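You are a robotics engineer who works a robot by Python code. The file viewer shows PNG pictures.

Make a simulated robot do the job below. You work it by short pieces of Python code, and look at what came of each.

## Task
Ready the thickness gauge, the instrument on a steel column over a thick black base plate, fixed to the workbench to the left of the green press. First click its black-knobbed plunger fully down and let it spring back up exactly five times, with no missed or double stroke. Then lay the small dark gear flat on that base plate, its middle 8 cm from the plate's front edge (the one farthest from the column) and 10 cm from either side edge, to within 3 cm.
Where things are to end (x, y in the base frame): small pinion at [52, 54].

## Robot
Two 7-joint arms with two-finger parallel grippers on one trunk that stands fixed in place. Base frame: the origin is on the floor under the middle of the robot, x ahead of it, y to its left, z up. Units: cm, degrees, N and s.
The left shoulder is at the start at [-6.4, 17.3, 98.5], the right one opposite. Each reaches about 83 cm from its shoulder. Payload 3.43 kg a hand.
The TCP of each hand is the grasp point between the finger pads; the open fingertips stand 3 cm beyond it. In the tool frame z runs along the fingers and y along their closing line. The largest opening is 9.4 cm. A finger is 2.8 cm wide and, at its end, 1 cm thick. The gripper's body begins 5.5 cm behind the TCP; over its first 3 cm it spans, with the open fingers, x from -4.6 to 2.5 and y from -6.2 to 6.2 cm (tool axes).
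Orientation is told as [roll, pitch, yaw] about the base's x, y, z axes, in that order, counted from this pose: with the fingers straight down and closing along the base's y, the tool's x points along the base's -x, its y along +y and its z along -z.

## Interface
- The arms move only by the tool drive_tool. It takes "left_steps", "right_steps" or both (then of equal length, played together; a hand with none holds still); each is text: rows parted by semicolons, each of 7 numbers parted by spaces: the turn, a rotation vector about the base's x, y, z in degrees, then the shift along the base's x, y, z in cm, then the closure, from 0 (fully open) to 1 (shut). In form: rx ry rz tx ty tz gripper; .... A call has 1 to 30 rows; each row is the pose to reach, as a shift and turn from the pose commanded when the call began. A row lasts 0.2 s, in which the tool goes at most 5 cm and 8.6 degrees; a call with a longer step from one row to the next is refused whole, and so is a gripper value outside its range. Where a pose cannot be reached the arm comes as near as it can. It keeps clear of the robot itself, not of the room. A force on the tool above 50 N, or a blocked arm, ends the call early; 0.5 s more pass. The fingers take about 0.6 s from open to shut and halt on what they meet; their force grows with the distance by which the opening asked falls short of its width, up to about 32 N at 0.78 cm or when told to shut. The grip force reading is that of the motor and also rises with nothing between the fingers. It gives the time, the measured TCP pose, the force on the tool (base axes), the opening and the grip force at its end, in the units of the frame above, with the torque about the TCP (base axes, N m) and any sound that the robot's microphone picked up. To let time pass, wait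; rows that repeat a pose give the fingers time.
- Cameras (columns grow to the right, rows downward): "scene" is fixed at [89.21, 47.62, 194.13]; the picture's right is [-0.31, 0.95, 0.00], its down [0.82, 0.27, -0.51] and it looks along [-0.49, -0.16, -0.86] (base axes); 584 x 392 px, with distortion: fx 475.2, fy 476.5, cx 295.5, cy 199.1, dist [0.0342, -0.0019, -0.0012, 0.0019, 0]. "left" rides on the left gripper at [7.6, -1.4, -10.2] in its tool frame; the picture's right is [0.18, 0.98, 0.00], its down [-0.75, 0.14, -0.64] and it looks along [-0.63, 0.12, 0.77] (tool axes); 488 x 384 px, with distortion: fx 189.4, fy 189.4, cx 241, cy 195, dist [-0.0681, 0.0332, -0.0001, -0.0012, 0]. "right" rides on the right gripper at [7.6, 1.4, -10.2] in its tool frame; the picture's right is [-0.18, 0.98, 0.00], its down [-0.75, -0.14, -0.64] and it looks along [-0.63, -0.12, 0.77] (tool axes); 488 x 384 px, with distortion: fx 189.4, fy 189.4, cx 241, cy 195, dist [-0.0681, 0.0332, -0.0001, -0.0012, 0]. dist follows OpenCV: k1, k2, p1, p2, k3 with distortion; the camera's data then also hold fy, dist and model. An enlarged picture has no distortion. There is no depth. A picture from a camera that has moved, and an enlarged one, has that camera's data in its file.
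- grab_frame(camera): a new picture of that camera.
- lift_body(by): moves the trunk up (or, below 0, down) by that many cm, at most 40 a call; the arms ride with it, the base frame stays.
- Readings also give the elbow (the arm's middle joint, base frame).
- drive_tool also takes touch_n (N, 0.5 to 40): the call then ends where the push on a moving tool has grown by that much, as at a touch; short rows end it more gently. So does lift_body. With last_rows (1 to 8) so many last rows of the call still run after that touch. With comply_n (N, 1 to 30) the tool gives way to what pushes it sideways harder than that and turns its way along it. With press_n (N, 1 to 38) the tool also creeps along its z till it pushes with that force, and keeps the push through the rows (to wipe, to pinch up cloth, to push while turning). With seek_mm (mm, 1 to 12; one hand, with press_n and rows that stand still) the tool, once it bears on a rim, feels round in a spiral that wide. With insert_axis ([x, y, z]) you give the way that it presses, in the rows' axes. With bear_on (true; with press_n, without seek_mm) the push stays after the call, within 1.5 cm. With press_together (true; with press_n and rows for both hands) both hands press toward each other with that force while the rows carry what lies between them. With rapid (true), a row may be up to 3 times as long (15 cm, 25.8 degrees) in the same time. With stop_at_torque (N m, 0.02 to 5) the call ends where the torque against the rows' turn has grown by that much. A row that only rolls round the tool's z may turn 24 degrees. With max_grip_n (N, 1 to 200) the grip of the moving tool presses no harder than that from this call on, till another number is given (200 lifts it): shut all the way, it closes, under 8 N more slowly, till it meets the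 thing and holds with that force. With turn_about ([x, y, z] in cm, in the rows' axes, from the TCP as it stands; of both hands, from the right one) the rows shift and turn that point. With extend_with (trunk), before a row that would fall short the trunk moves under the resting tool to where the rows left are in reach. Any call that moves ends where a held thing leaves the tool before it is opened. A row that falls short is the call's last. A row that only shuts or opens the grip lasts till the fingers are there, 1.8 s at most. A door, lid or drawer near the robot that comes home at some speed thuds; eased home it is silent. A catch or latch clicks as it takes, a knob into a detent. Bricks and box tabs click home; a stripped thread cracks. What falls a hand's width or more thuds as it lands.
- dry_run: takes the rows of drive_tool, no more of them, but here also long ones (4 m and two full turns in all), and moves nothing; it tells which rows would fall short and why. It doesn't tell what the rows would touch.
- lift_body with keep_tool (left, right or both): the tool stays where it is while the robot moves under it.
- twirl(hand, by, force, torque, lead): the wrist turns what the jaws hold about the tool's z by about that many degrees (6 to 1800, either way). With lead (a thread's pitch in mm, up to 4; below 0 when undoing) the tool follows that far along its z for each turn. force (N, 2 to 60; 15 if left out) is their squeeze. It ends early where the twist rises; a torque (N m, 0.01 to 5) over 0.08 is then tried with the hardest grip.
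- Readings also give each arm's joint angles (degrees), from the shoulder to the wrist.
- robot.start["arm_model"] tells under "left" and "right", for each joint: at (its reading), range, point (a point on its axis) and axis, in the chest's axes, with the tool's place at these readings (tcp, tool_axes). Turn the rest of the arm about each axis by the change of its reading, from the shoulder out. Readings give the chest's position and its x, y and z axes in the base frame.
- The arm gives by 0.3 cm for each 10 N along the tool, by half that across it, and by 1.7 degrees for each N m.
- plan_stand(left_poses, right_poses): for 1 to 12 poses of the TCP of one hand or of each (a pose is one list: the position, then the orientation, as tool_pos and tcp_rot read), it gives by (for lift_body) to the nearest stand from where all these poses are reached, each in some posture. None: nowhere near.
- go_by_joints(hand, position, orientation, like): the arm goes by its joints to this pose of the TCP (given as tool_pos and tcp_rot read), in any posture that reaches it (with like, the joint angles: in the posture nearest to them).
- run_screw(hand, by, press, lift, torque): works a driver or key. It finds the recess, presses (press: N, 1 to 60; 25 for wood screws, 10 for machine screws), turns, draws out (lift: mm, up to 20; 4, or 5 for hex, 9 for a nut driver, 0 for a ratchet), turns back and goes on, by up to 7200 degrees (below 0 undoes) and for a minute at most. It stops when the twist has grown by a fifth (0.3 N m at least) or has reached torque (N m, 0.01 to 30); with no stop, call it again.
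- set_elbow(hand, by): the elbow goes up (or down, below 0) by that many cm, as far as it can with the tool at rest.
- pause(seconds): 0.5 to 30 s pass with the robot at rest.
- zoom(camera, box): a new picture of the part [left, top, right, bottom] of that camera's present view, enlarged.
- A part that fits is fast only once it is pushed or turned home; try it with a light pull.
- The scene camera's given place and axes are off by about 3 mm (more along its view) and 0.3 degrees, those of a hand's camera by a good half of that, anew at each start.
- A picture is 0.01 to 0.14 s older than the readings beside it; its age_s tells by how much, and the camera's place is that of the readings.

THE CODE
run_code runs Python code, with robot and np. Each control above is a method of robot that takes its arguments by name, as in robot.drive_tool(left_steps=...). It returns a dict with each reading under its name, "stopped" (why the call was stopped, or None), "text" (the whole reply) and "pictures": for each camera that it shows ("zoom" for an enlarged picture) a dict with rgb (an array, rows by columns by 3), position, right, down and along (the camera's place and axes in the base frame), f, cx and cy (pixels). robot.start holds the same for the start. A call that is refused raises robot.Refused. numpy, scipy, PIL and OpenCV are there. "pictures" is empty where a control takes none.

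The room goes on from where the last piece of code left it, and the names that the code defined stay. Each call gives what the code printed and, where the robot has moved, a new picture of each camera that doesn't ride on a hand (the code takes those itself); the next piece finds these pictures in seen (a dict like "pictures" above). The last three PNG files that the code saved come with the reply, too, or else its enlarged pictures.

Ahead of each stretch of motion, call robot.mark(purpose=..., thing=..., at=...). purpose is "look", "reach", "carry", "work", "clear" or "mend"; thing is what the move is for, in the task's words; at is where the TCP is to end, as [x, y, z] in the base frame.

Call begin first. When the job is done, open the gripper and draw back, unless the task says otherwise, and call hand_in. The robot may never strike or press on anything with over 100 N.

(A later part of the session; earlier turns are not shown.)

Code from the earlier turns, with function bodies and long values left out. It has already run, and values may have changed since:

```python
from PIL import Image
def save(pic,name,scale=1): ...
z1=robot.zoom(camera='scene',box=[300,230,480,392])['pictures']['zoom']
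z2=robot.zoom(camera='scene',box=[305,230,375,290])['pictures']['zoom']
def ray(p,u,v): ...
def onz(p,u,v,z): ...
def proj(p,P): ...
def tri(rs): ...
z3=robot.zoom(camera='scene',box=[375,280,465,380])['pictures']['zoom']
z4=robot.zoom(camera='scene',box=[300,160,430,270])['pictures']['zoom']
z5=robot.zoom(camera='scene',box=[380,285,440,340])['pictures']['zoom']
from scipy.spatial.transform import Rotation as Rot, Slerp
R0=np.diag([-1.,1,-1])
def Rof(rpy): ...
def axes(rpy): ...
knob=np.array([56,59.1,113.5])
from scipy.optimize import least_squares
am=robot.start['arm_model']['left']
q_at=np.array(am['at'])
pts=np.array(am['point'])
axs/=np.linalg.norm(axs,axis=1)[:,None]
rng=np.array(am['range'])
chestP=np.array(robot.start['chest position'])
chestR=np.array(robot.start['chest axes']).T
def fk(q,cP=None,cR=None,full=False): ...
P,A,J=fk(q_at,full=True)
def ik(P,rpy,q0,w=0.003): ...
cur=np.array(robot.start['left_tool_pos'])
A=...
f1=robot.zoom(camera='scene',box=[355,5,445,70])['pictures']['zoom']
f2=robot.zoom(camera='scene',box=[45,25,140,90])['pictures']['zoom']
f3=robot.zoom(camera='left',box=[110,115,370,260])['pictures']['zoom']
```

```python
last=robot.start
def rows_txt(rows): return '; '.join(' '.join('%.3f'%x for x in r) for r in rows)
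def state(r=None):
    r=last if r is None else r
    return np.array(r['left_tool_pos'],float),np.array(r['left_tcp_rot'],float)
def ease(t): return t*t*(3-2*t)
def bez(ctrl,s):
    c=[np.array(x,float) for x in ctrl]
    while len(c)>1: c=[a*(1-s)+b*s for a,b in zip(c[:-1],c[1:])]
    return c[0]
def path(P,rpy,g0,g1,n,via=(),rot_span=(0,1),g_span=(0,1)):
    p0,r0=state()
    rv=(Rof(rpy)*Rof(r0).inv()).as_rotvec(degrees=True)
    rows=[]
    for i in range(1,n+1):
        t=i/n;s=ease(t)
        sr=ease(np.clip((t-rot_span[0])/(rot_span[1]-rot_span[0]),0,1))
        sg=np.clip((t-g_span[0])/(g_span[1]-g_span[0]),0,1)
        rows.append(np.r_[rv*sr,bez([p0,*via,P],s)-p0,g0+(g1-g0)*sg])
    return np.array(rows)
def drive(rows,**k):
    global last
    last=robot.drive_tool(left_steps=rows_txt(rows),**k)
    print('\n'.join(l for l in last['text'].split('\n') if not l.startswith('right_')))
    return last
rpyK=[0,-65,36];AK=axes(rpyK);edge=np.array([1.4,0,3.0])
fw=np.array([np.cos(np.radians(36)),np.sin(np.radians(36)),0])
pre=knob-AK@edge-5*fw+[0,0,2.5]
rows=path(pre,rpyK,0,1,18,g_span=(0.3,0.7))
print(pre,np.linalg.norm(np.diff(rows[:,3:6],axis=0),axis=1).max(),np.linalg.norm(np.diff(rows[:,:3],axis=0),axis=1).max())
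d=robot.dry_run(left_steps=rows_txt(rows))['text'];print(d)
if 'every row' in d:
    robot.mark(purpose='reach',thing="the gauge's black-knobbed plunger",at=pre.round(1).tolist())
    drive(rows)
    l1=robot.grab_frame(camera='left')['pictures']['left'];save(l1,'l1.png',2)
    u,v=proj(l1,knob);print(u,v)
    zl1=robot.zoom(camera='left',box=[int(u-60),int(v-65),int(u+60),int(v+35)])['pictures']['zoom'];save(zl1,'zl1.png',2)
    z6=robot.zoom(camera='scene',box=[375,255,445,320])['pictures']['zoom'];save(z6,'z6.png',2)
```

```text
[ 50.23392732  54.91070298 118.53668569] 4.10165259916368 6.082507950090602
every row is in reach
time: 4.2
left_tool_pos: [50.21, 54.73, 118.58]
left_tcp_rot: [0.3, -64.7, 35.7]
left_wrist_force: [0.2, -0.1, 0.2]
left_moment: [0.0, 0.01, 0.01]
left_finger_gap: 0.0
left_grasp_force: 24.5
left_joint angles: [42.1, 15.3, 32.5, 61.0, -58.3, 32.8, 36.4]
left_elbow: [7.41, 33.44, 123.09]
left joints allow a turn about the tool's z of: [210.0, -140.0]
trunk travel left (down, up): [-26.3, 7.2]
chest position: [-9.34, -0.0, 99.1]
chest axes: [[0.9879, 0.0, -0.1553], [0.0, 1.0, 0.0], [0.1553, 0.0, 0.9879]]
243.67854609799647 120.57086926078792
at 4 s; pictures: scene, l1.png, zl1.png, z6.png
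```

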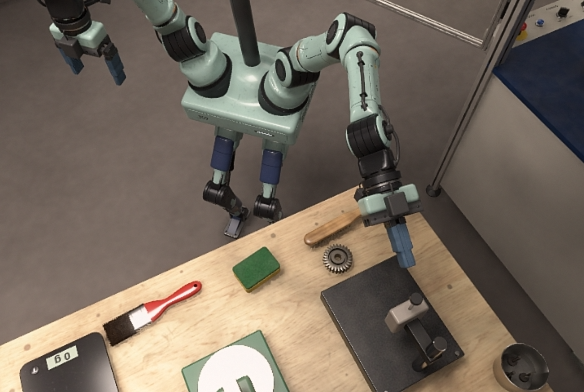

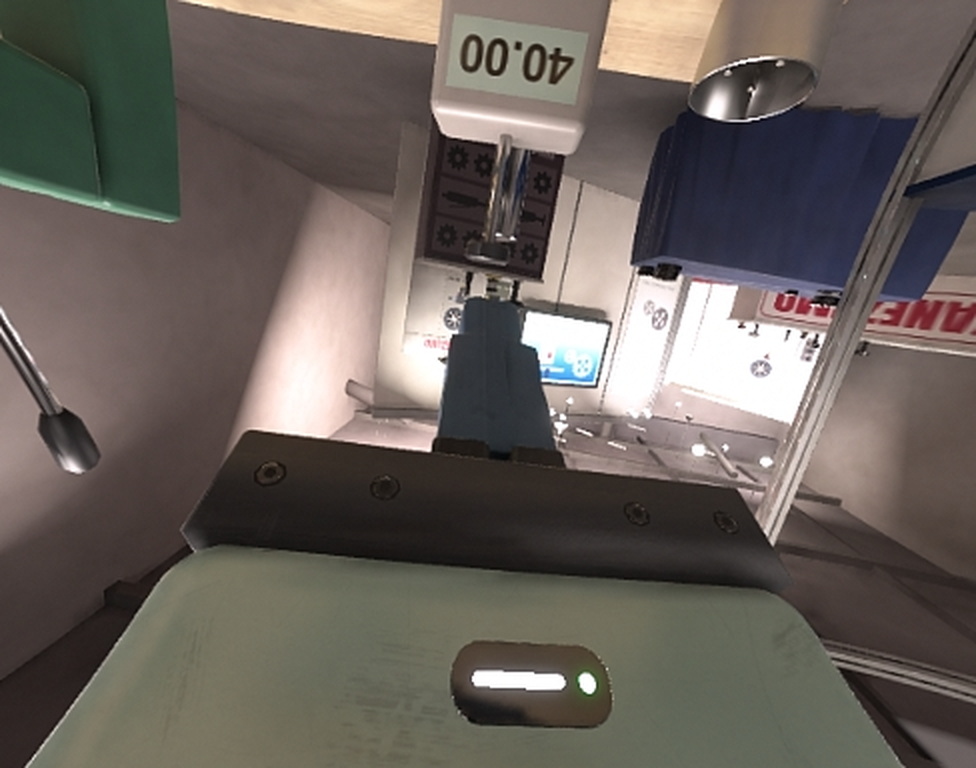

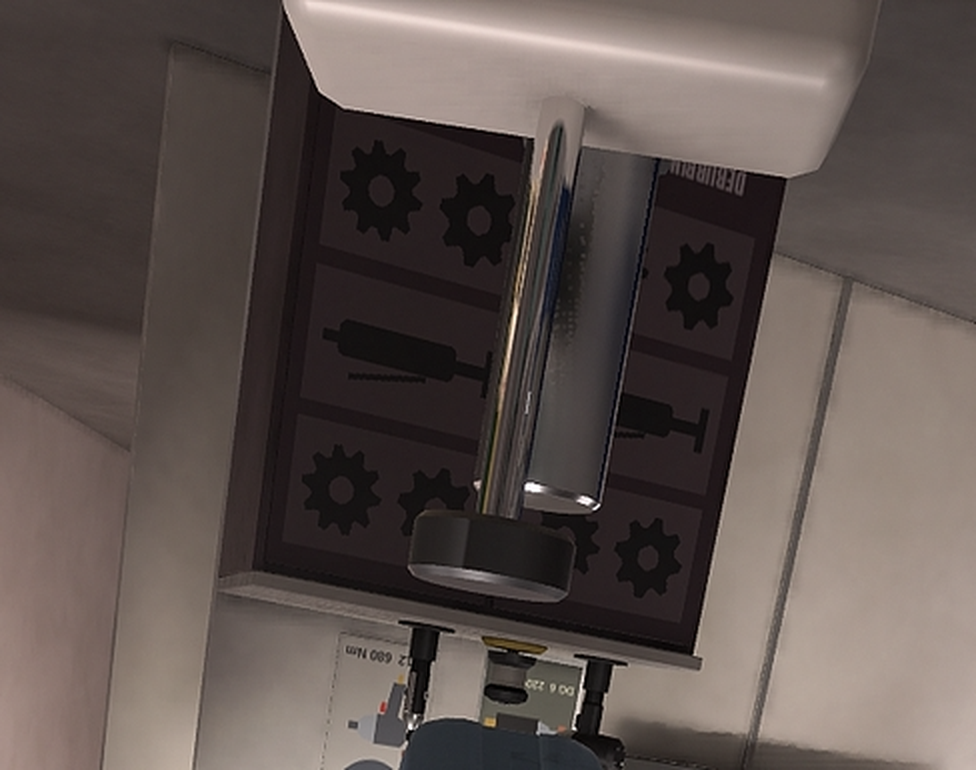

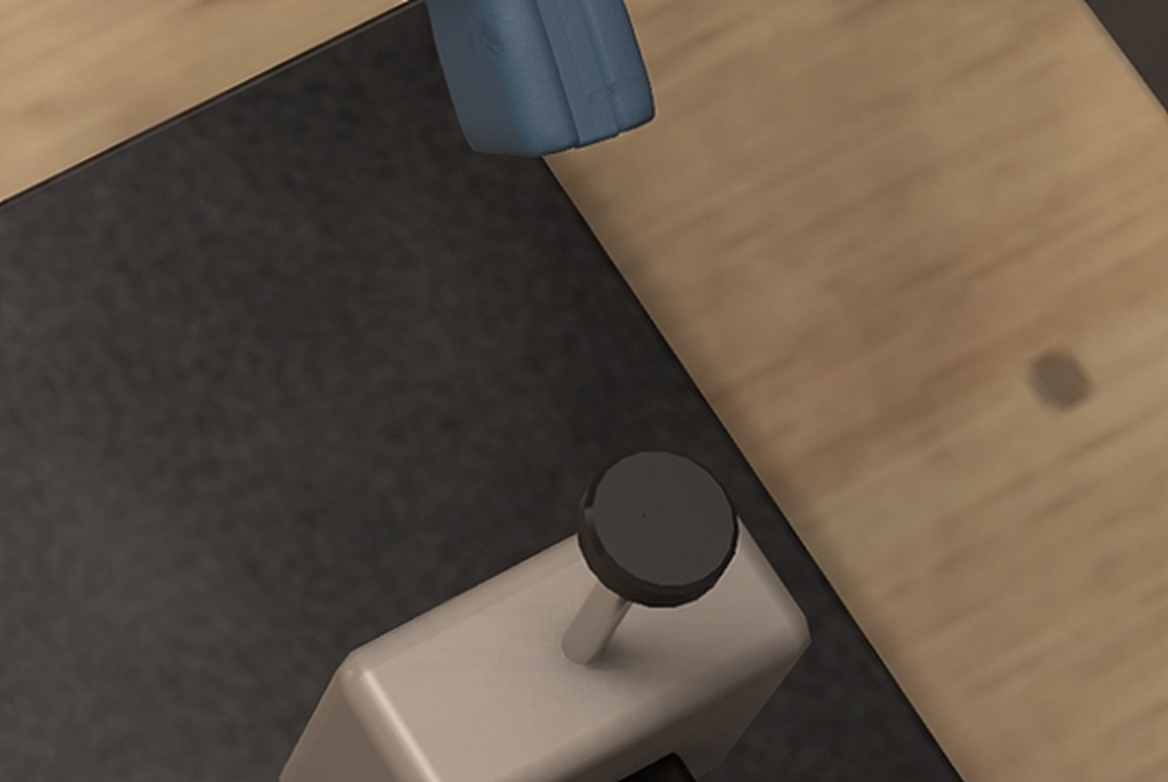

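```python
print('knob',tri([ray(z6,662/2,518/2),ray(zl1,488/2,583/2)]))
print('stem foot',tri([ray(z6,581/2,647/2),ray(zl1,562/2,105/2)]))
print('col top',tri([ray(z3,744/2,492/2),ray(zl1,537/2,498/2)]))
p0,r0=state();A=axes(r0)
for t in [(1.4,0,3),(-1.4,0,3)]:
    T=p0+A@np.array(t);print(T.round(2),(proj(z6,T)*2).round(0),(proj(zl1,T)*2).round(0))
print(zl1['f'],z6['f'],zl1['position'])
```

```text
knob (array([ 56.1681385 ,  59.12518547, 114.30528046]), [np.float64(0.21163299149412634), np.float64(0.21163299149411693)])
stem foot (array([ 56.22371183,  59.14537612, 108.53189137]), [np.float64(0.19191831073724056), np.float64(0.1919183107372315)])
col top (array([ 61.74497186,  64.73040224, 112.00551923]), [np.float64(0.212278915705808), np.float64(0.21227891570580637)])
[ 51.92  55.98 116.03] [541. 141.] [484. 709.]
[ 52.89  56.67 118.56] [612. 146.] [437. 933.]
698.4 2876.2 [ 40.85  46.33 116.07]
at 4 s; pictures: none, as the robot has not moved
```

```python
knob,e=tri([ray(z6,(662+14)/2,(518+4)/2),ray(zl1,488/2,583/2)]);print(knob,e)
top=knob-AK@edge+0.2*fw+[0,0,1.0]
rows=path(top,rpyK,1,1,6,via=[top+[0,0,0.8]-1.0*fw])
d=robot.dry_run(left_steps=rows_txt(list(rows)+[rows[-1]-[0,0,0,0,0,5.5,0]]))['text'];print(d,top)
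if 'every row' in d:
    robot.mark(purpose='reach',thing="the gauge's black-knobbed plunger",at=top.round(1).tolist())
    drive(rows)
    l2=robot.grab_frame(camera='left')['pictures']['left'];save(l2,'l1.png',2)
    u,v=proj(l2,knob);print(u,v)
    zl2=robot.zoom(camera='left',box=[int(u-60),int(v-65),int(u+60),int(v+35)])['pictures']['zoom'];save(zl2,'zl1.png',2)
    z7=robot.zoom(camera='scene',box=[375,255,445,320])['pictures']['zoom'];save(z7,'z6.png',2)
```

```text
[ 56.22559977  59.26693395 114.31973238] [np.float64(0.13644204760646717), np.float64(0.1364420476064626)]
every row is in reach [ 54.66641546  58.13412024 117.85641806]
time: 5.7
left_tool_pos: [54.66, 58.25, 117.78]
left_tcp_rot: [0.1, -65.2, 35.8]
left_wrist_force: [-0.5, -0.1, 0.6]
left_moment: [0.04, -0.02, -0.01]
left_finger_gap: 0.0
left_grasp_force: 24.2
left_joint angles: [34.1, 32.1, 34.7, 33.1, -58.0, 40.9, 21.9]
left_elbow: [13.96, 34.77, 116.66]
left joints allow a turn about the tool's z of: [190.0, -160.0]
trunk travel left (down, up): [-26.3, 7.2]
chest position: [-9.34, -0.0, 99.1]
chest axes: [[0.9879, 0.0, -0.1552], [0.0, 1.0, 0.0], [0.1552, 0.0, 0.9879]]
243.84314664375376 135.16474079269324
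at 6 s; pictures: scene, l1.png, zl1.png, z6.png
```

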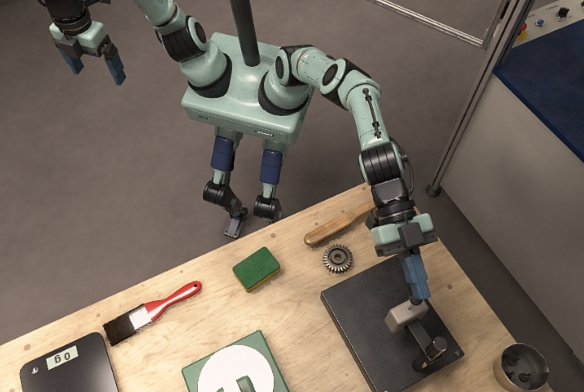

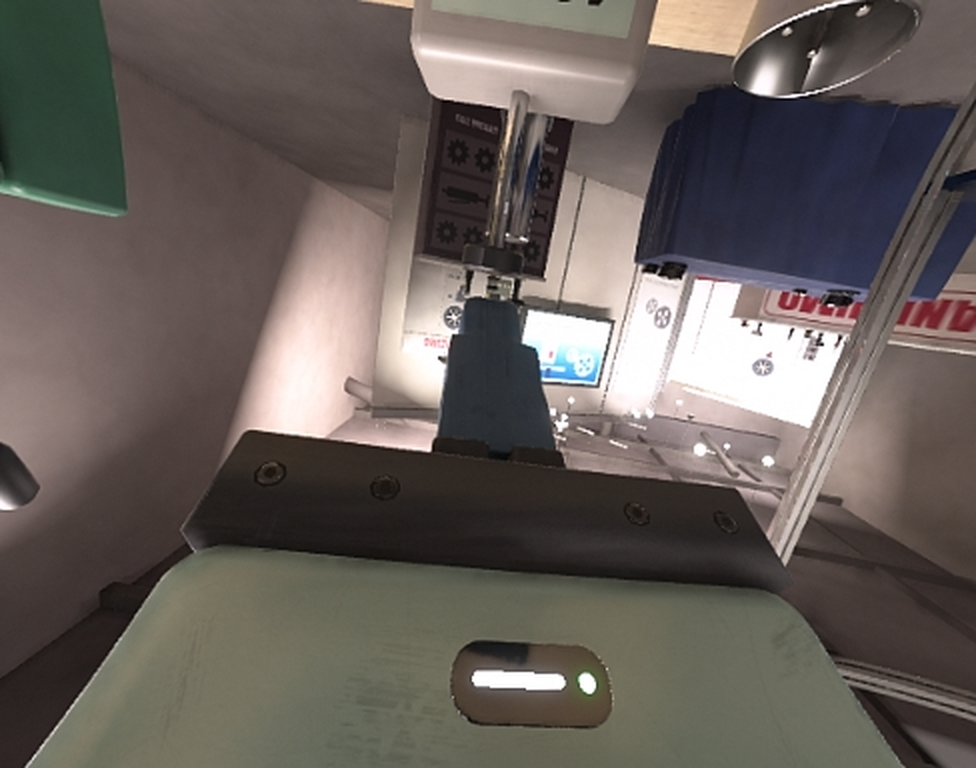

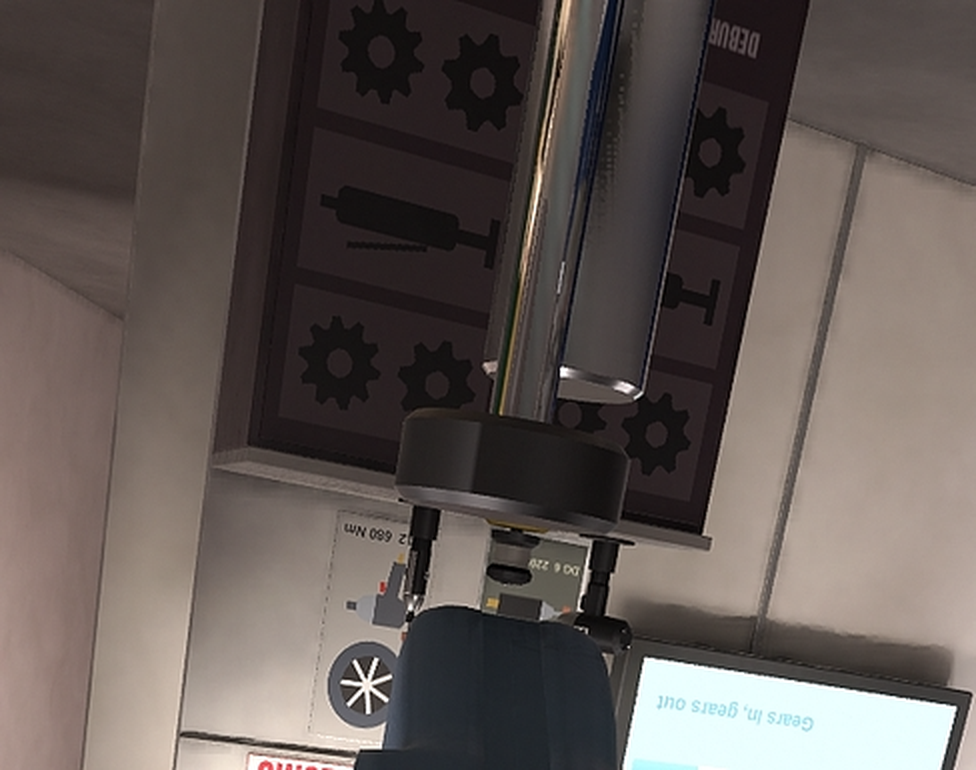

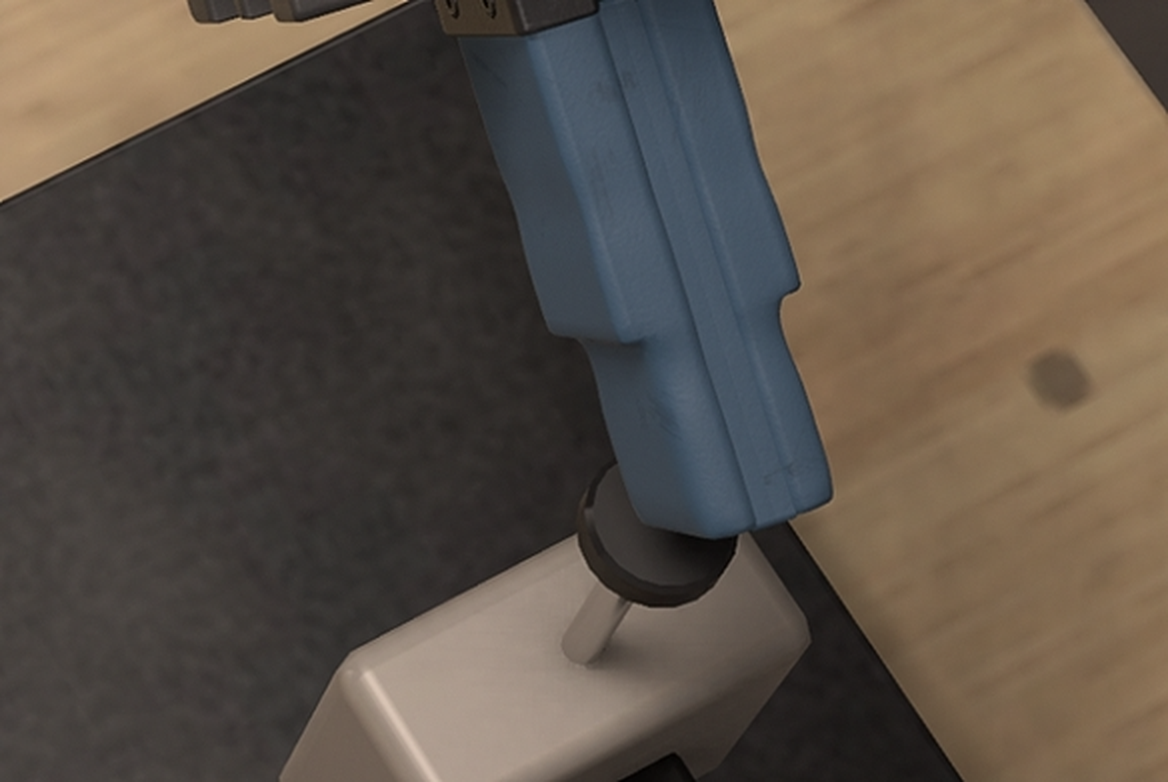

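```python
robot.mark(purpose='work',thing="the gauge's black-knobbed plunger",at=(top-[0,0,5.2]).round(1).tolist())
def vrows(dzs,g=1): return [[0,0,0,0,0,dz,g] for dz in dzs]
drive(vrows([-0.5,-1,-1.5,-2,-2.5,-3,-3.5,-4,-4.45,-4.8,-5.05,-5.2]),touch_n=16)
def look(name='l1.png'):
    l=robot.grab_frame(camera='left')['pictures']['left'];save(l,name,2);return l
def disp(name='d.png'):
    z=robot.zoom(camera='left',box=[150,0,370,175])['pictures']['zoom']
    Image.fromarray(z['rgb']).rotate(180).resize((976,770),Image.LANCZOS).save(name);return z
disp()
```

```text
time: 8.5
left_tool_pos: [54.62, 58.3, 112.82]
left_tcp_rot: [0.2, -65.5, 35.9]
left_wrist_force: [1.2, 0.9, 3.6]
left_moment: [0.03, -0.08, 0.02]
left_finger_gap: 0.0
left_grasp_force: 24.2
left_joint angles: [37.7, 28.5, 28.9, 48.7, -61.5, 30.0, 34.5]
left_elbow: [12.03, 35.59, 117.77]
left joints allow a turn about the tool's z of: [210.0, -190.0]
trunk travel left (down, up): [-26.3, 7.2]
chest position: [-9.35, -0.02, 99.1]
chest axes: [[0.9879, 0.0, -0.1551], [0.0, 1.0, 0.0002], [0.1551, -0.0002, 0.9879]]
at 8 s; pictures: scene, d.png
```

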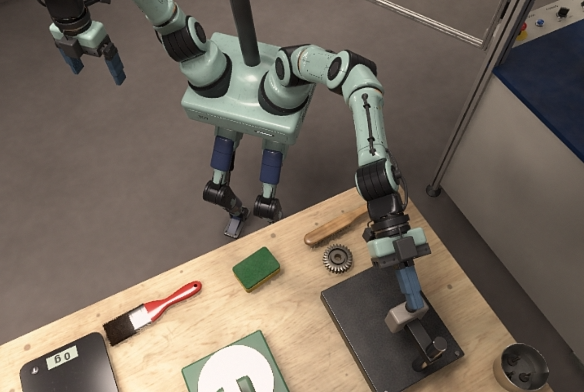

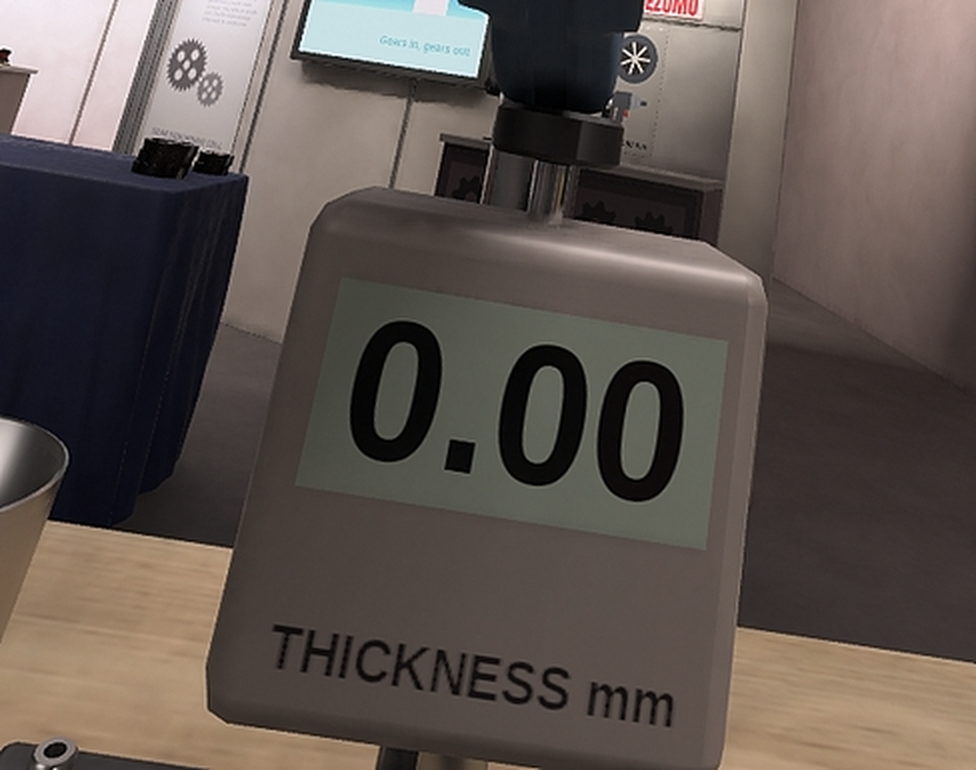

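```python
print(last['stopped'], [k for k in last.keys()])
robot.mark(purpose='work',thing="the gauge's black-knobbed plunger",at=top.round(1).tolist())
drive(vrows([5.2*ease(i/5) for i in range(1,6)]))
def knobpic(name):
    z=robot.zoom(camera='left',box=[150,0,370,175])['pictures']['zoom']
    im=Image.fromarray(z['rgb']).resize((976,770),Image.LANCZOS)
    from PIL import ImageDraw
    u,v=proj(z,knob)*2;ImageDraw.Draw(im).ellipse([u-3,v-3,u+3,v+3],fill='red')
    im.rotate(180).save(name);return z
up1=knobpic('u.png')
z8=robot.zoom(camera='scene',box=[375,255,445,320])['pictures']['zoom'];save(z8,'z6.png',2)
```

```text
None ['stopped', 'text', 'time', 'left_tool_pos', 'left_tcp_rot', 'left_wrist_force', 'left_moment', 'left_finger_gap', 'left_grasp_force', 'left_joint angles', 'left_elbow', 'right_tool_pos', 'right_tcp_rot', 'right_wrist_force', 'right_moment', 'right_finger_gap', 'right_grasp_force', 'right_joint angles', 'right_elbow', "left joints allow a turn about the tool's z of", 'trunk travel left (down, up)', 'chest position', 'chest axes', 'pictures']
time: 9.9
left_tool_pos: [54.65, 58.13, 117.84]
left_tcp_rot: [0.3, -65.2, 35.8]
left_wrist_force: [-0.3, -0.3, 0.2]
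left_moment: [-0.01, 0.02, -0.01]
left_finger_gap: 0.0
left_grasp_force: 24.4
left_joint angles: [33.3, 32.2, 33.2, 32.4, -56.7, 40.9, 21.3]
left_elbow: [14.25, 34.85, 116.17]
left joints allow a turn about the tool's z of: [190.0, -160.0]
trunk travel left (down, up): [-26.3, 7.2]
chest position: [-9.34, -0.0, 99.1]
chest axes: [[0.9879, 0.0, -0.1552], [0.0, 1.0, 0.0], [0.1552, 0.0, 0.9879]]
at 10 s; pictures: scene, u.png, z6.png
```

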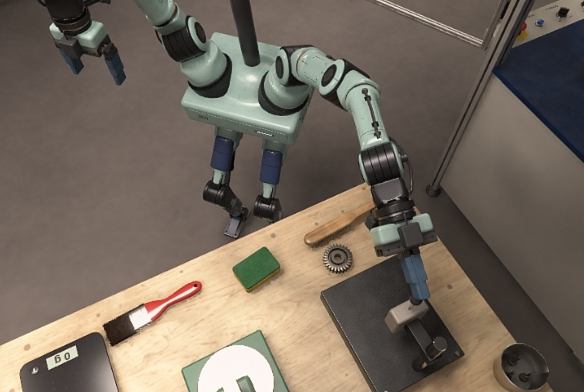

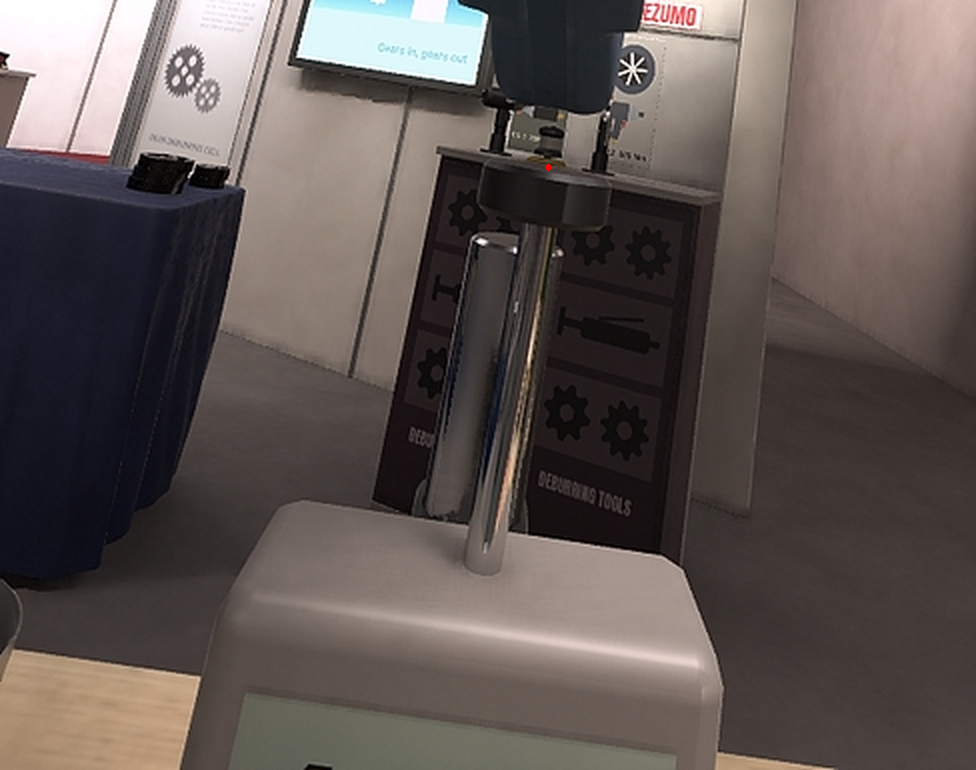

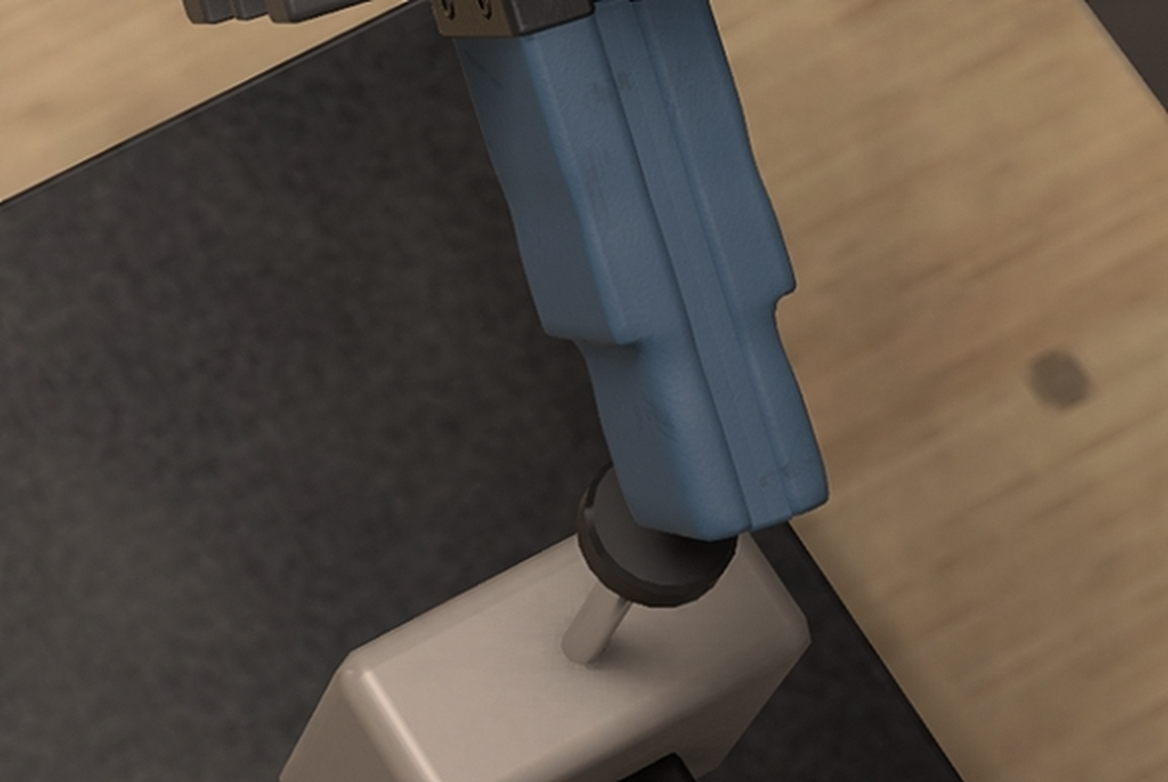

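```python
strokes=1;pics=[]
D=5.25
def quiet(rows,**k):
    global last
    last=robot.drive_tool(left_steps=rows_txt(rows),**k)
    extra=[l for l in last['text'].split('\n') if 'sound' in l.lower() or 'heard' in l.lower()]
    print(last['time'],last['left_tool_pos'],last['left_tcp_rot'],last['left_wrist_force'],last['left_finger_gap'],last['stopped'],extra)
    return last
def snap():
    z=robot.zoom(camera='left',box=[150,0,370,175])['pictures']['zoom']
    pics.append(Image.fromarray(z['rgb']).rotate(180))
robot.mark(purpose='work',thing="the gauge's black-knobbed plunger",at=(top-[0,0,D]).round(1).tolist())
for k in range(2,6):
    r=quiet(vrows([-0.5,-1,-1.5,-2,-2.5,-3,-3.5,-4,-4.5,-4.85,-5.1,-D]),touch_n=16);snap()
    print('down',k)
    if r['stopped'] or r['left_tool_pos'][2]>112.92 or r['left_wrist_force'][2]<2.5 or k==5: break
    r=quiet(vrows([D*ease(i/5) for i in range(1,6)]));snap();strokes=k
    if r['stopped'] or r['left_tool_pos'][2]<117.5: break
W,H=pics[0].size
m=Image.new('RGB',(W*4,H*2))
for i,im in enumerate(pics): m.paste(im,((i//2)*W,(i%2)*H))
m.resize((W*3,int(H*1.5))).save('m.png');print(strokes)
```

```text
13.0 [54.67, 58.27, 112.84] [0.0, -65.7, 35.9] [1.7, 2.1, 4.2] 0.0 None []
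down 2
14.6 [54.56, 58.31, 117.83] [0.1, -65.1, 35.8] [-0.2, 0.6, 0.7] 0.0 None []
17.3 [54.63, 58.3, 112.89] [0.1, -65.6, 35.9] [0.9, 1.6, 3.8] 0.0 None []
down 3
18.9 [54.46, 58.25, 117.69] [0.1, -65.2, 35.8] [-0.5, -0.4, -0.5] 0.0 None []
21.9 [54.6, 58.25, 112.64] [0.1, -65.7, 35.9] [1.2, 0.4, 5.1] 0.0 None []
down 4
23.3 [54.6, 58.26, 117.8] [0.1, -65.3, 35.8] [-0.1, -0.7, -0.2] 0.0 None []
26.0 [54.66, 58.25, 112.84] [0.1, -65.5, 35.9] [0.9, 0.9, 3.7] 0.0 None []
down 5
4
at 26 s; pictures: scene, m.png
```

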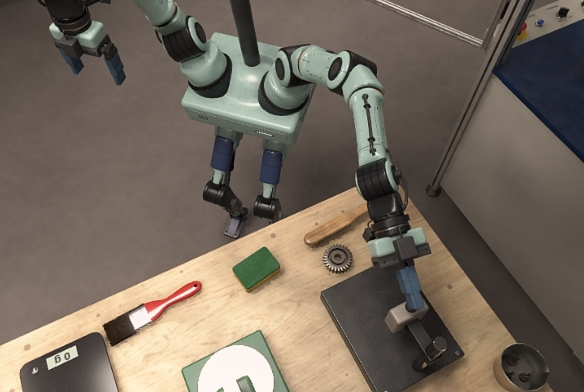

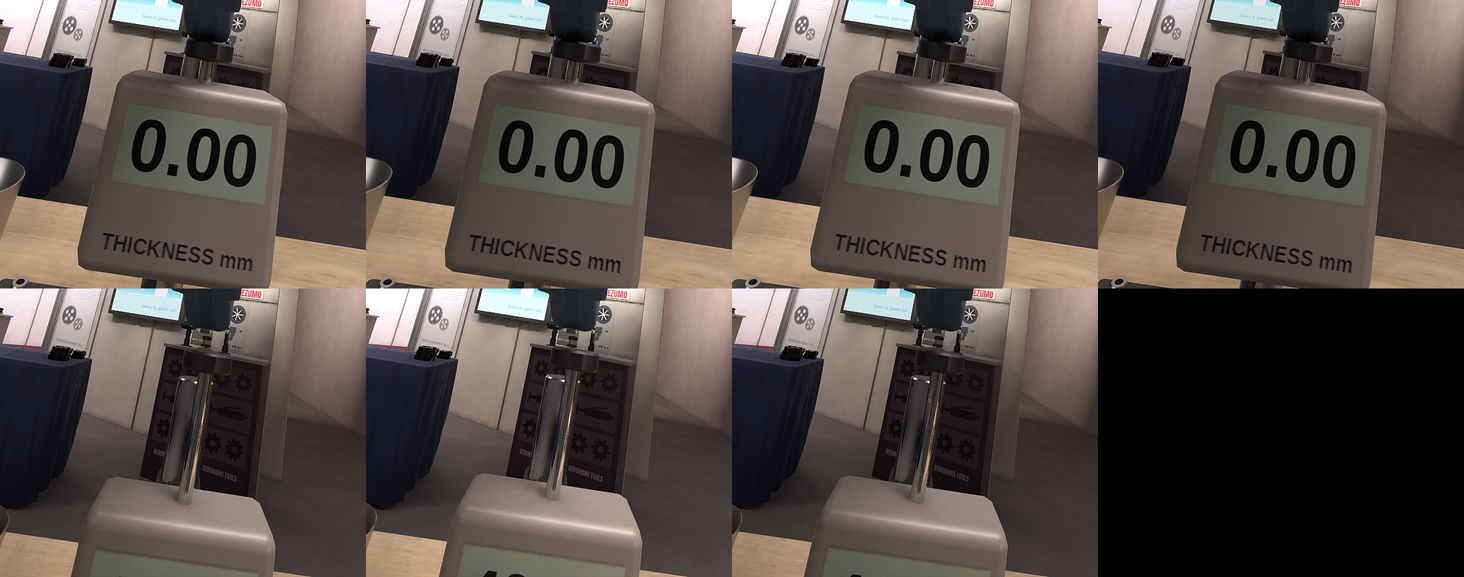

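```python
rpyG=[0,-30,44];AG=axes(rpyG);fg=np.array([np.cos(np.radians(44)),np.sin(np.radians(44)),0])
gear=np.array([43.0,43.15,90.2])
grasp=gear-0.7*fg+[0,0,3.3+0.3]
preG=grasp+[0,0,6]-1.0*fg
robot.mark(purpose='work',thing="the gauge's black-knobbed plunger",at=top.round(1).tolist())
quiet(vrows([5.4*ease(i/5) for i in range(1,6)]));knobpic('u.png');strokes=5
p0,r0=state()
rows=path(preG,rpyG,1,0,15,via=[p0-11*fg+[0,0,1.0],preG+[0,0,9]-1*fg],rot_span=(0.15,0.9),g_span=(0.3,0.7))
print(np.linalg.norm(np.diff(rows[:,3:6],axis=0),axis=1).max(),np.linalg.norm(np.diff(rows[:,:3],axis=0),axis=1).max())
for r in rows[:7]:
    A=Rot.from_rotvec(r[:3],degrees=True).as_matrix()@axes(r0);T=p0+r[3:6]+A@edge
    print(((T-knob)@fg).round(2),(T-knob)[2].round(2))
place=np.array([51.6,54.3,93.2])-0.7*fg+[0,0,3.6]
extra=[np.r_[rows[-1,:3],P-p0,0] for P in [grasp,grasp+[0,0,6],place+[0,0,2.5],place]]
d=robot.dry_run(left_steps=rows_txt(list(rows)+extra))['text'];print(d)
if 'every row' in d:
    robot.mark(purpose='reach',thing='small dark gear',at=preG.round(1).tolist())
    drive(rows)
    l3=look()
    u,v=proj(l3,gear+[0,0,1]);print(u,v)
    zl3=robot.zoom(camera='left',box=[int(u-70),max(0,int(v-55)),int(u+70),int(v+55)])['pictures']['zoom'];save(zl3,'zl1.png',2)
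```

```text
27.6 [54.69, 58.24, 117.9] [0.1, -65.1, 35.8] [0.0, -1.0, -0.8] 0.0 None []
3.170836301632391 4.765865840243325
-0.13 1.08
-1.31 1.12
-3.13 1.0
-5.5 0.53
-8.22 -0.39
-11.1 -1.8
-13.93 -3.66
every row is in reach
time: 31.0
left_tool_pos: [41.54, 42.02, 99.92]
left_tcp_rot: [-0.1, -30.2, 44.2]
left_wrist_force: [0.5, 0.7, 0.2]
left_moment: [-0.01, 0.02, -0.03]
left_finger_gap: 9.4
left_grasp_force: 0.2
left_joint angles: [35.7, 9.0, 27.4, 92.0, -49.5, 47.9, 53.8]
left_elbow: [5.68, 31.29, 125.27]
left joints allow a turn about the tool's z of: [230.0, -120.0]
trunk travel left (down, up): [-26.3, 7.2]
chest position: [-9.37, -0.0, 99.02]
chest axes: [[0.9878, 0.0, -0.1558], [0.0, 1.0, 0.0], [0.1558, 0.0, 0.9878]]
246.04483932233674 107.41591380868053
at 31 s; pictures: scene, u.png, l1.png, zl1.png
```

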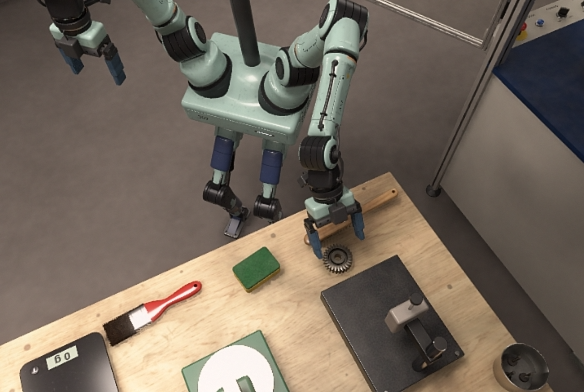

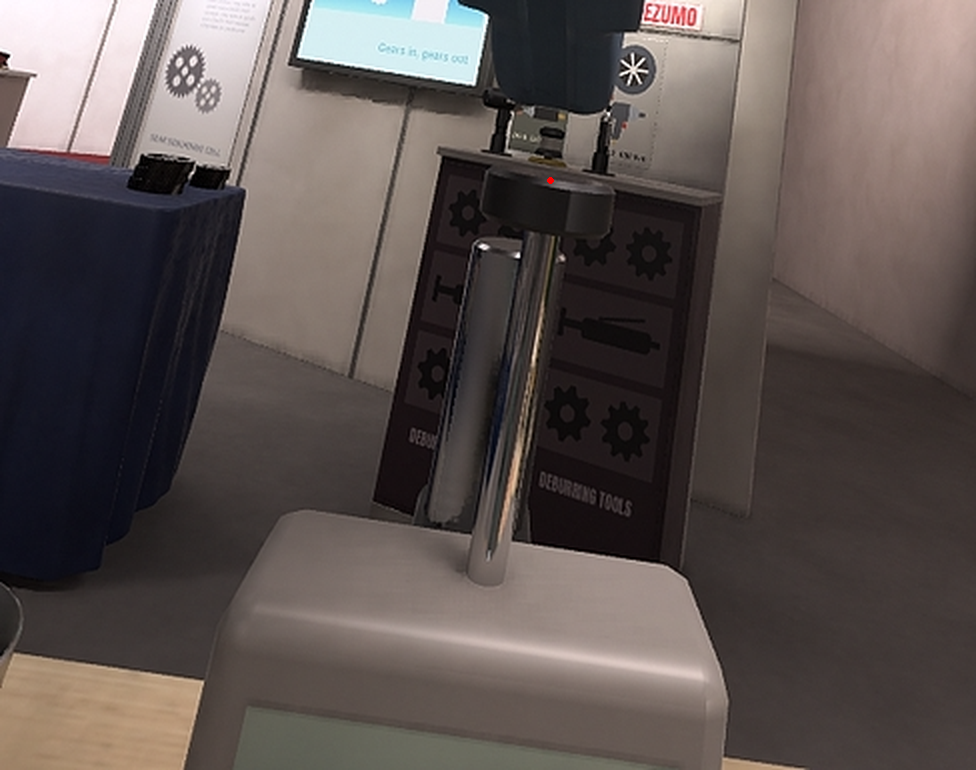

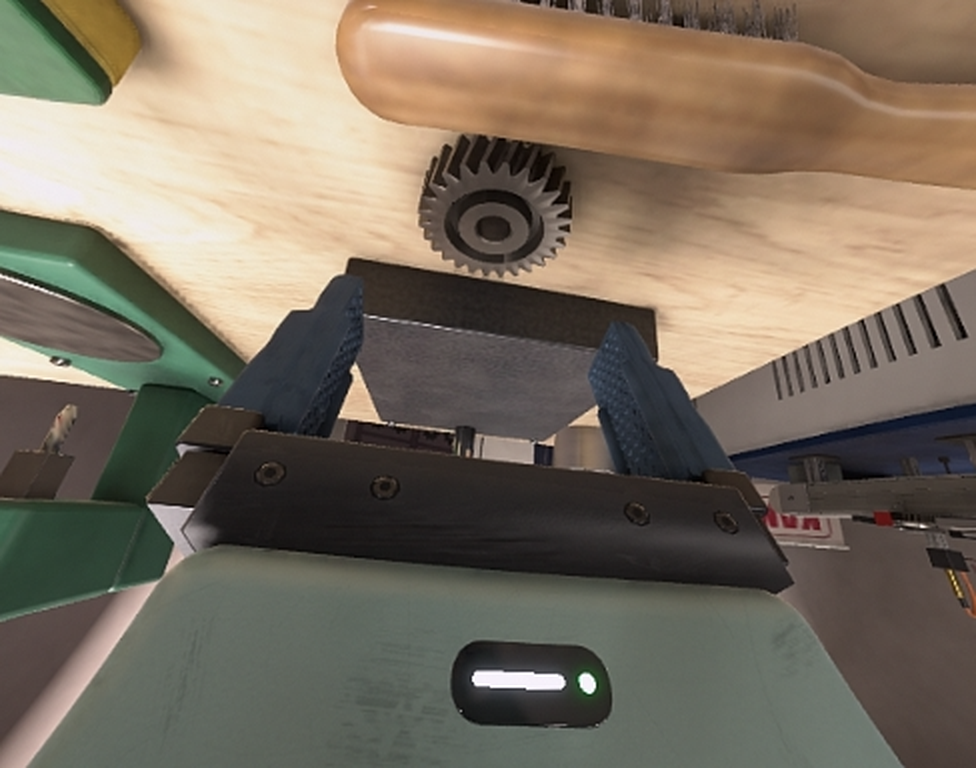

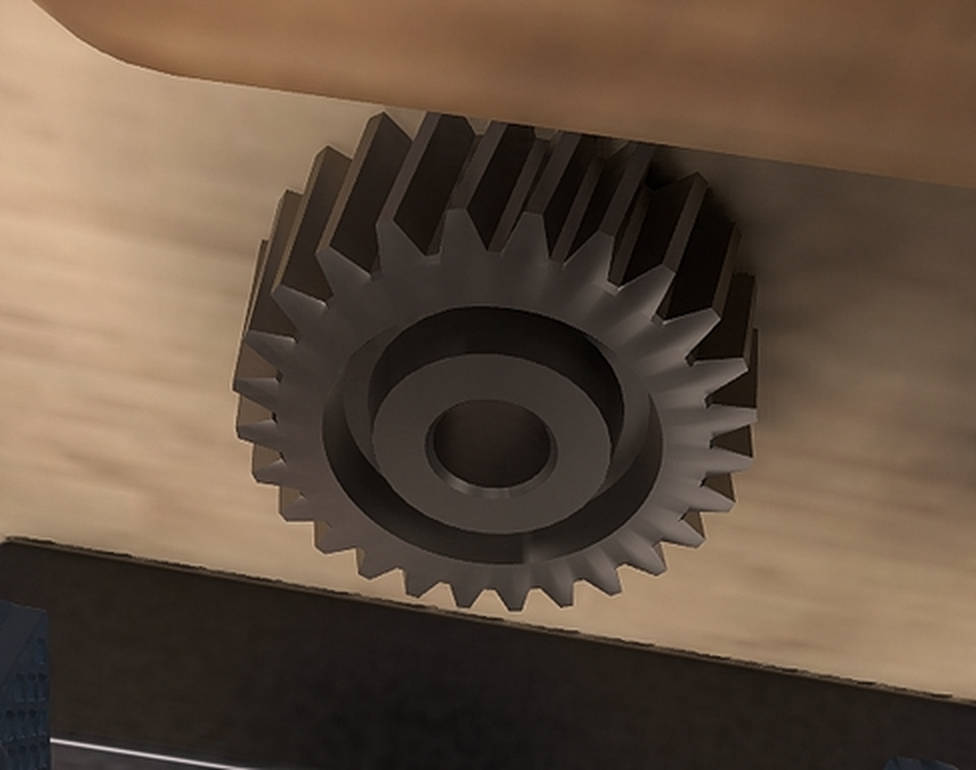

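```python
hub,e=tri([ray(z2,557/2,350/2),ray(zl3,491/2,451/2)]);print('hub',hub,e)
# tooth tips: top ring and bottom ring, radius about 3.5
topt=[(457,209),(534,212),(604,234),(668,269),(716,316),(746,364),(756,414),(752,464),(734,507),(702,543),(661,573),(615,594),(567,605),(515,610),(465,607),(413,596),(364,577),(320,551),(283,516),(254,478),(237,434),(234,385),(246,337),(275,289),(323,250),(385,221)]
bott=[(267,239),(294,191),(323,149),(378,114),(436,111),(702,175),(738,225),(753,276)]
def circ(p,px,z):
    Q=np.array([onz(p,u/2,v/2,z)[:2] for u,v in px])
    s=least_squares(lambda c:np.linalg.norm(Q-c[:2],axis=1)-c[2],[43,43,3.5]);return s.x.round(2),np.abs(s.fun).max().round(2)
for z in [91.8,92,92.2,92.4,92.6]: print('top',z,circ(zl3,topt,z))
for z in [89.8,90,90.2,90.4,90.6]:
    print('bot',z,circ(zl3,bott,z),[np.linalg.norm(onz(zl3,u/2,v/2,z)[:2]-hub[:2]).round(2) for u,v in bott])
print('plate bottom corner',tri([ray(z1,248/2,328/2),ray(zl3,8/2,538/2)]))
for z in [93,93.3,93.6]:
    a=onz(l3,365/2,316/2,z);b=onz(l3,595/2,350/2,z);c=onz(z1,252/2,301/2,z)
    print(z,(a[:2].sum()/2**.5).round(2),(b[:2].sum()/2**.5).round(2),(c[:2].sum()/2**.5).round(2))
```

```text
hub [42.934496   43.08628827 92.14883259] [np.float64(0.14672565520743588), np.float64(0.14672565520743128)]
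top 91.8 (array([43.06, 43.46,  3.56]), np.float64(0.03))
top 92 (array([42.93, 43.3 ,  3.51]), np.float64(0.03))
top 92.2 (array([42.8 , 43.14,  3.45]), np.float64(0.03))
top 92.4 (array([42.66, 42.97,  3.4 ]), np.float64(0.03))
top 92.6 (array([42.53, 42.81,  3.34]), np.float64(0.03))
bot 89.8 (array([43.12, 43.58,  3.59]), np.float64(0.12)) [np.float64(3.26), np.float64(3.15), np.float64(3.18), np.float64(3.14), np.float64(2.94), np.float64(3.36), np.float64(3.47), np.float64(3.53)]
bot 90 (array([43.  , 43.44,  3.54]), np.float64(0.11)) [np.float64(3.27), np.float64(3.2), np.float64(3.26), np.float64(3.25), np.float64(3.07), np.float64(3.44), np.float64(3.52), np.float64(3.54)]
bot 90.2 (array([42.88, 43.3 ,  3.49]), np.float64(0.11)) [np.float64(3.28), np.float64(3.25), np.float64(3.34), np.float64(3.36), np.float64(3.2), np.float64(3.53), np.float64(3.57), np.float64(3.57)]
bot 90.4 (array([42.77, 43.15,  3.45]), np.float64(0.11)) [np.float64(3.3), np.float64(3.31), np.float64(3.43), np.float64(3.48), np.float64(3.34), np.float64(3.63), np.float64(3.64), np.float64(3.59)]
bot 90.6 (array([42.65, 43.01,  3.4 ]), np.float64(0.11)) [np.float64(3.33), np.float64(3.38), np.float64(3.53), np.float64(3.59), np.float64(3.47), np.float64(3.72), np.float64(3.7), np.float64(3.63)]
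plate bottom corner (array([52.969974  , 41.88884162, 90.16913599]), [np.float64(0.16831117632666787), np.float64(0.16831117632665885)])
93 69.18 68.92 66.79
93.3 68.63 68.38 66.87
93.6 68.09 67.84 66.96
at 31 s; pictures: none, as the robot has not moved
```

```python
gear=np.array([42.9,43.25,90.2])
grasp=gear-0.7*fg+[0,0,3.3+0.25]
robot.mark(purpose='reach',thing='small dark gear',at=grasp.round(1).tolist())
rows=path(grasp,rpyG,0,0.04,7,via=[grasp+[0,0,3]])
drive(rows,touch_n=8)
l4=look()
z9=robot.zoom(camera='scene',box=[295,220,385,290])['pictures']['zoom'];save(z9,'z6.png',2)
if not last['stopped'] and np.linalg.norm(state()[0]-grasp)<0.4:
    drive([[0,0,0,0,0,0,1]])
    l5=look('l2.png')
```

```text
time: 34.2
left_tool_pos: [42.56, 42.69, 93.54]
left_tcp_rot: [-0.1, -30.1, 44.2]
left_wrist_force: [-0.6, -0.7, 0.0]
left_moment: [-0.01, 0.01, -0.01]
left_finger_gap: 9.09
left_grasp_force: 0.0
left_joint angles: [38.8, 15.5, 29.2, 94.9, -59.3, 42.3, 62.5]
left_elbow: [7.54, 33.12, 123.42]
left joints allow a turn about the tool's z of: [240.0, -110.0]
trunk travel left (down, up): [-26.3, 7.2]
chest position: [-9.34, -0.0, 99.11]
chest axes: [[0.9879, 0.0, -0.1552], [0.0, 1.0, 0.0], [0.1552, 0.0, 0.9879]]
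time: 35.1
left_tool_pos: [42.53, 42.71, 93.52]
left_tcp_rot: [0.0, -30.1, 44.2]
left_wrist_force: [0.3, -0.6, 0.4]
left_mean force: [-0.1, 0.32, 0.1]
left_moment: [-0.1, 0.1, -0.01]
left_finger_gap: 6.97
left_grasp_force: 32.0
left_joint angles: [38.8, 15.5, 29.1, 95.0, -59.4, 42.3, 62.6]
left_elbow: [7.54, 33.12, 123.42]
left joints allow a turn about the tool's z of: [240.0, -110.0]
trunk travel left (down, up): [-26.3, 7.2]
chest position: [-9.34, -0.0, 99.11]
chest axes: [[0.9879, 0.0, -0.1551], [0.0, 1.0, 0.0], [0.1551, 0.0, 0.9879]]
at 35 s; pictures: scene, l1.png, z6.png, l2.png
```

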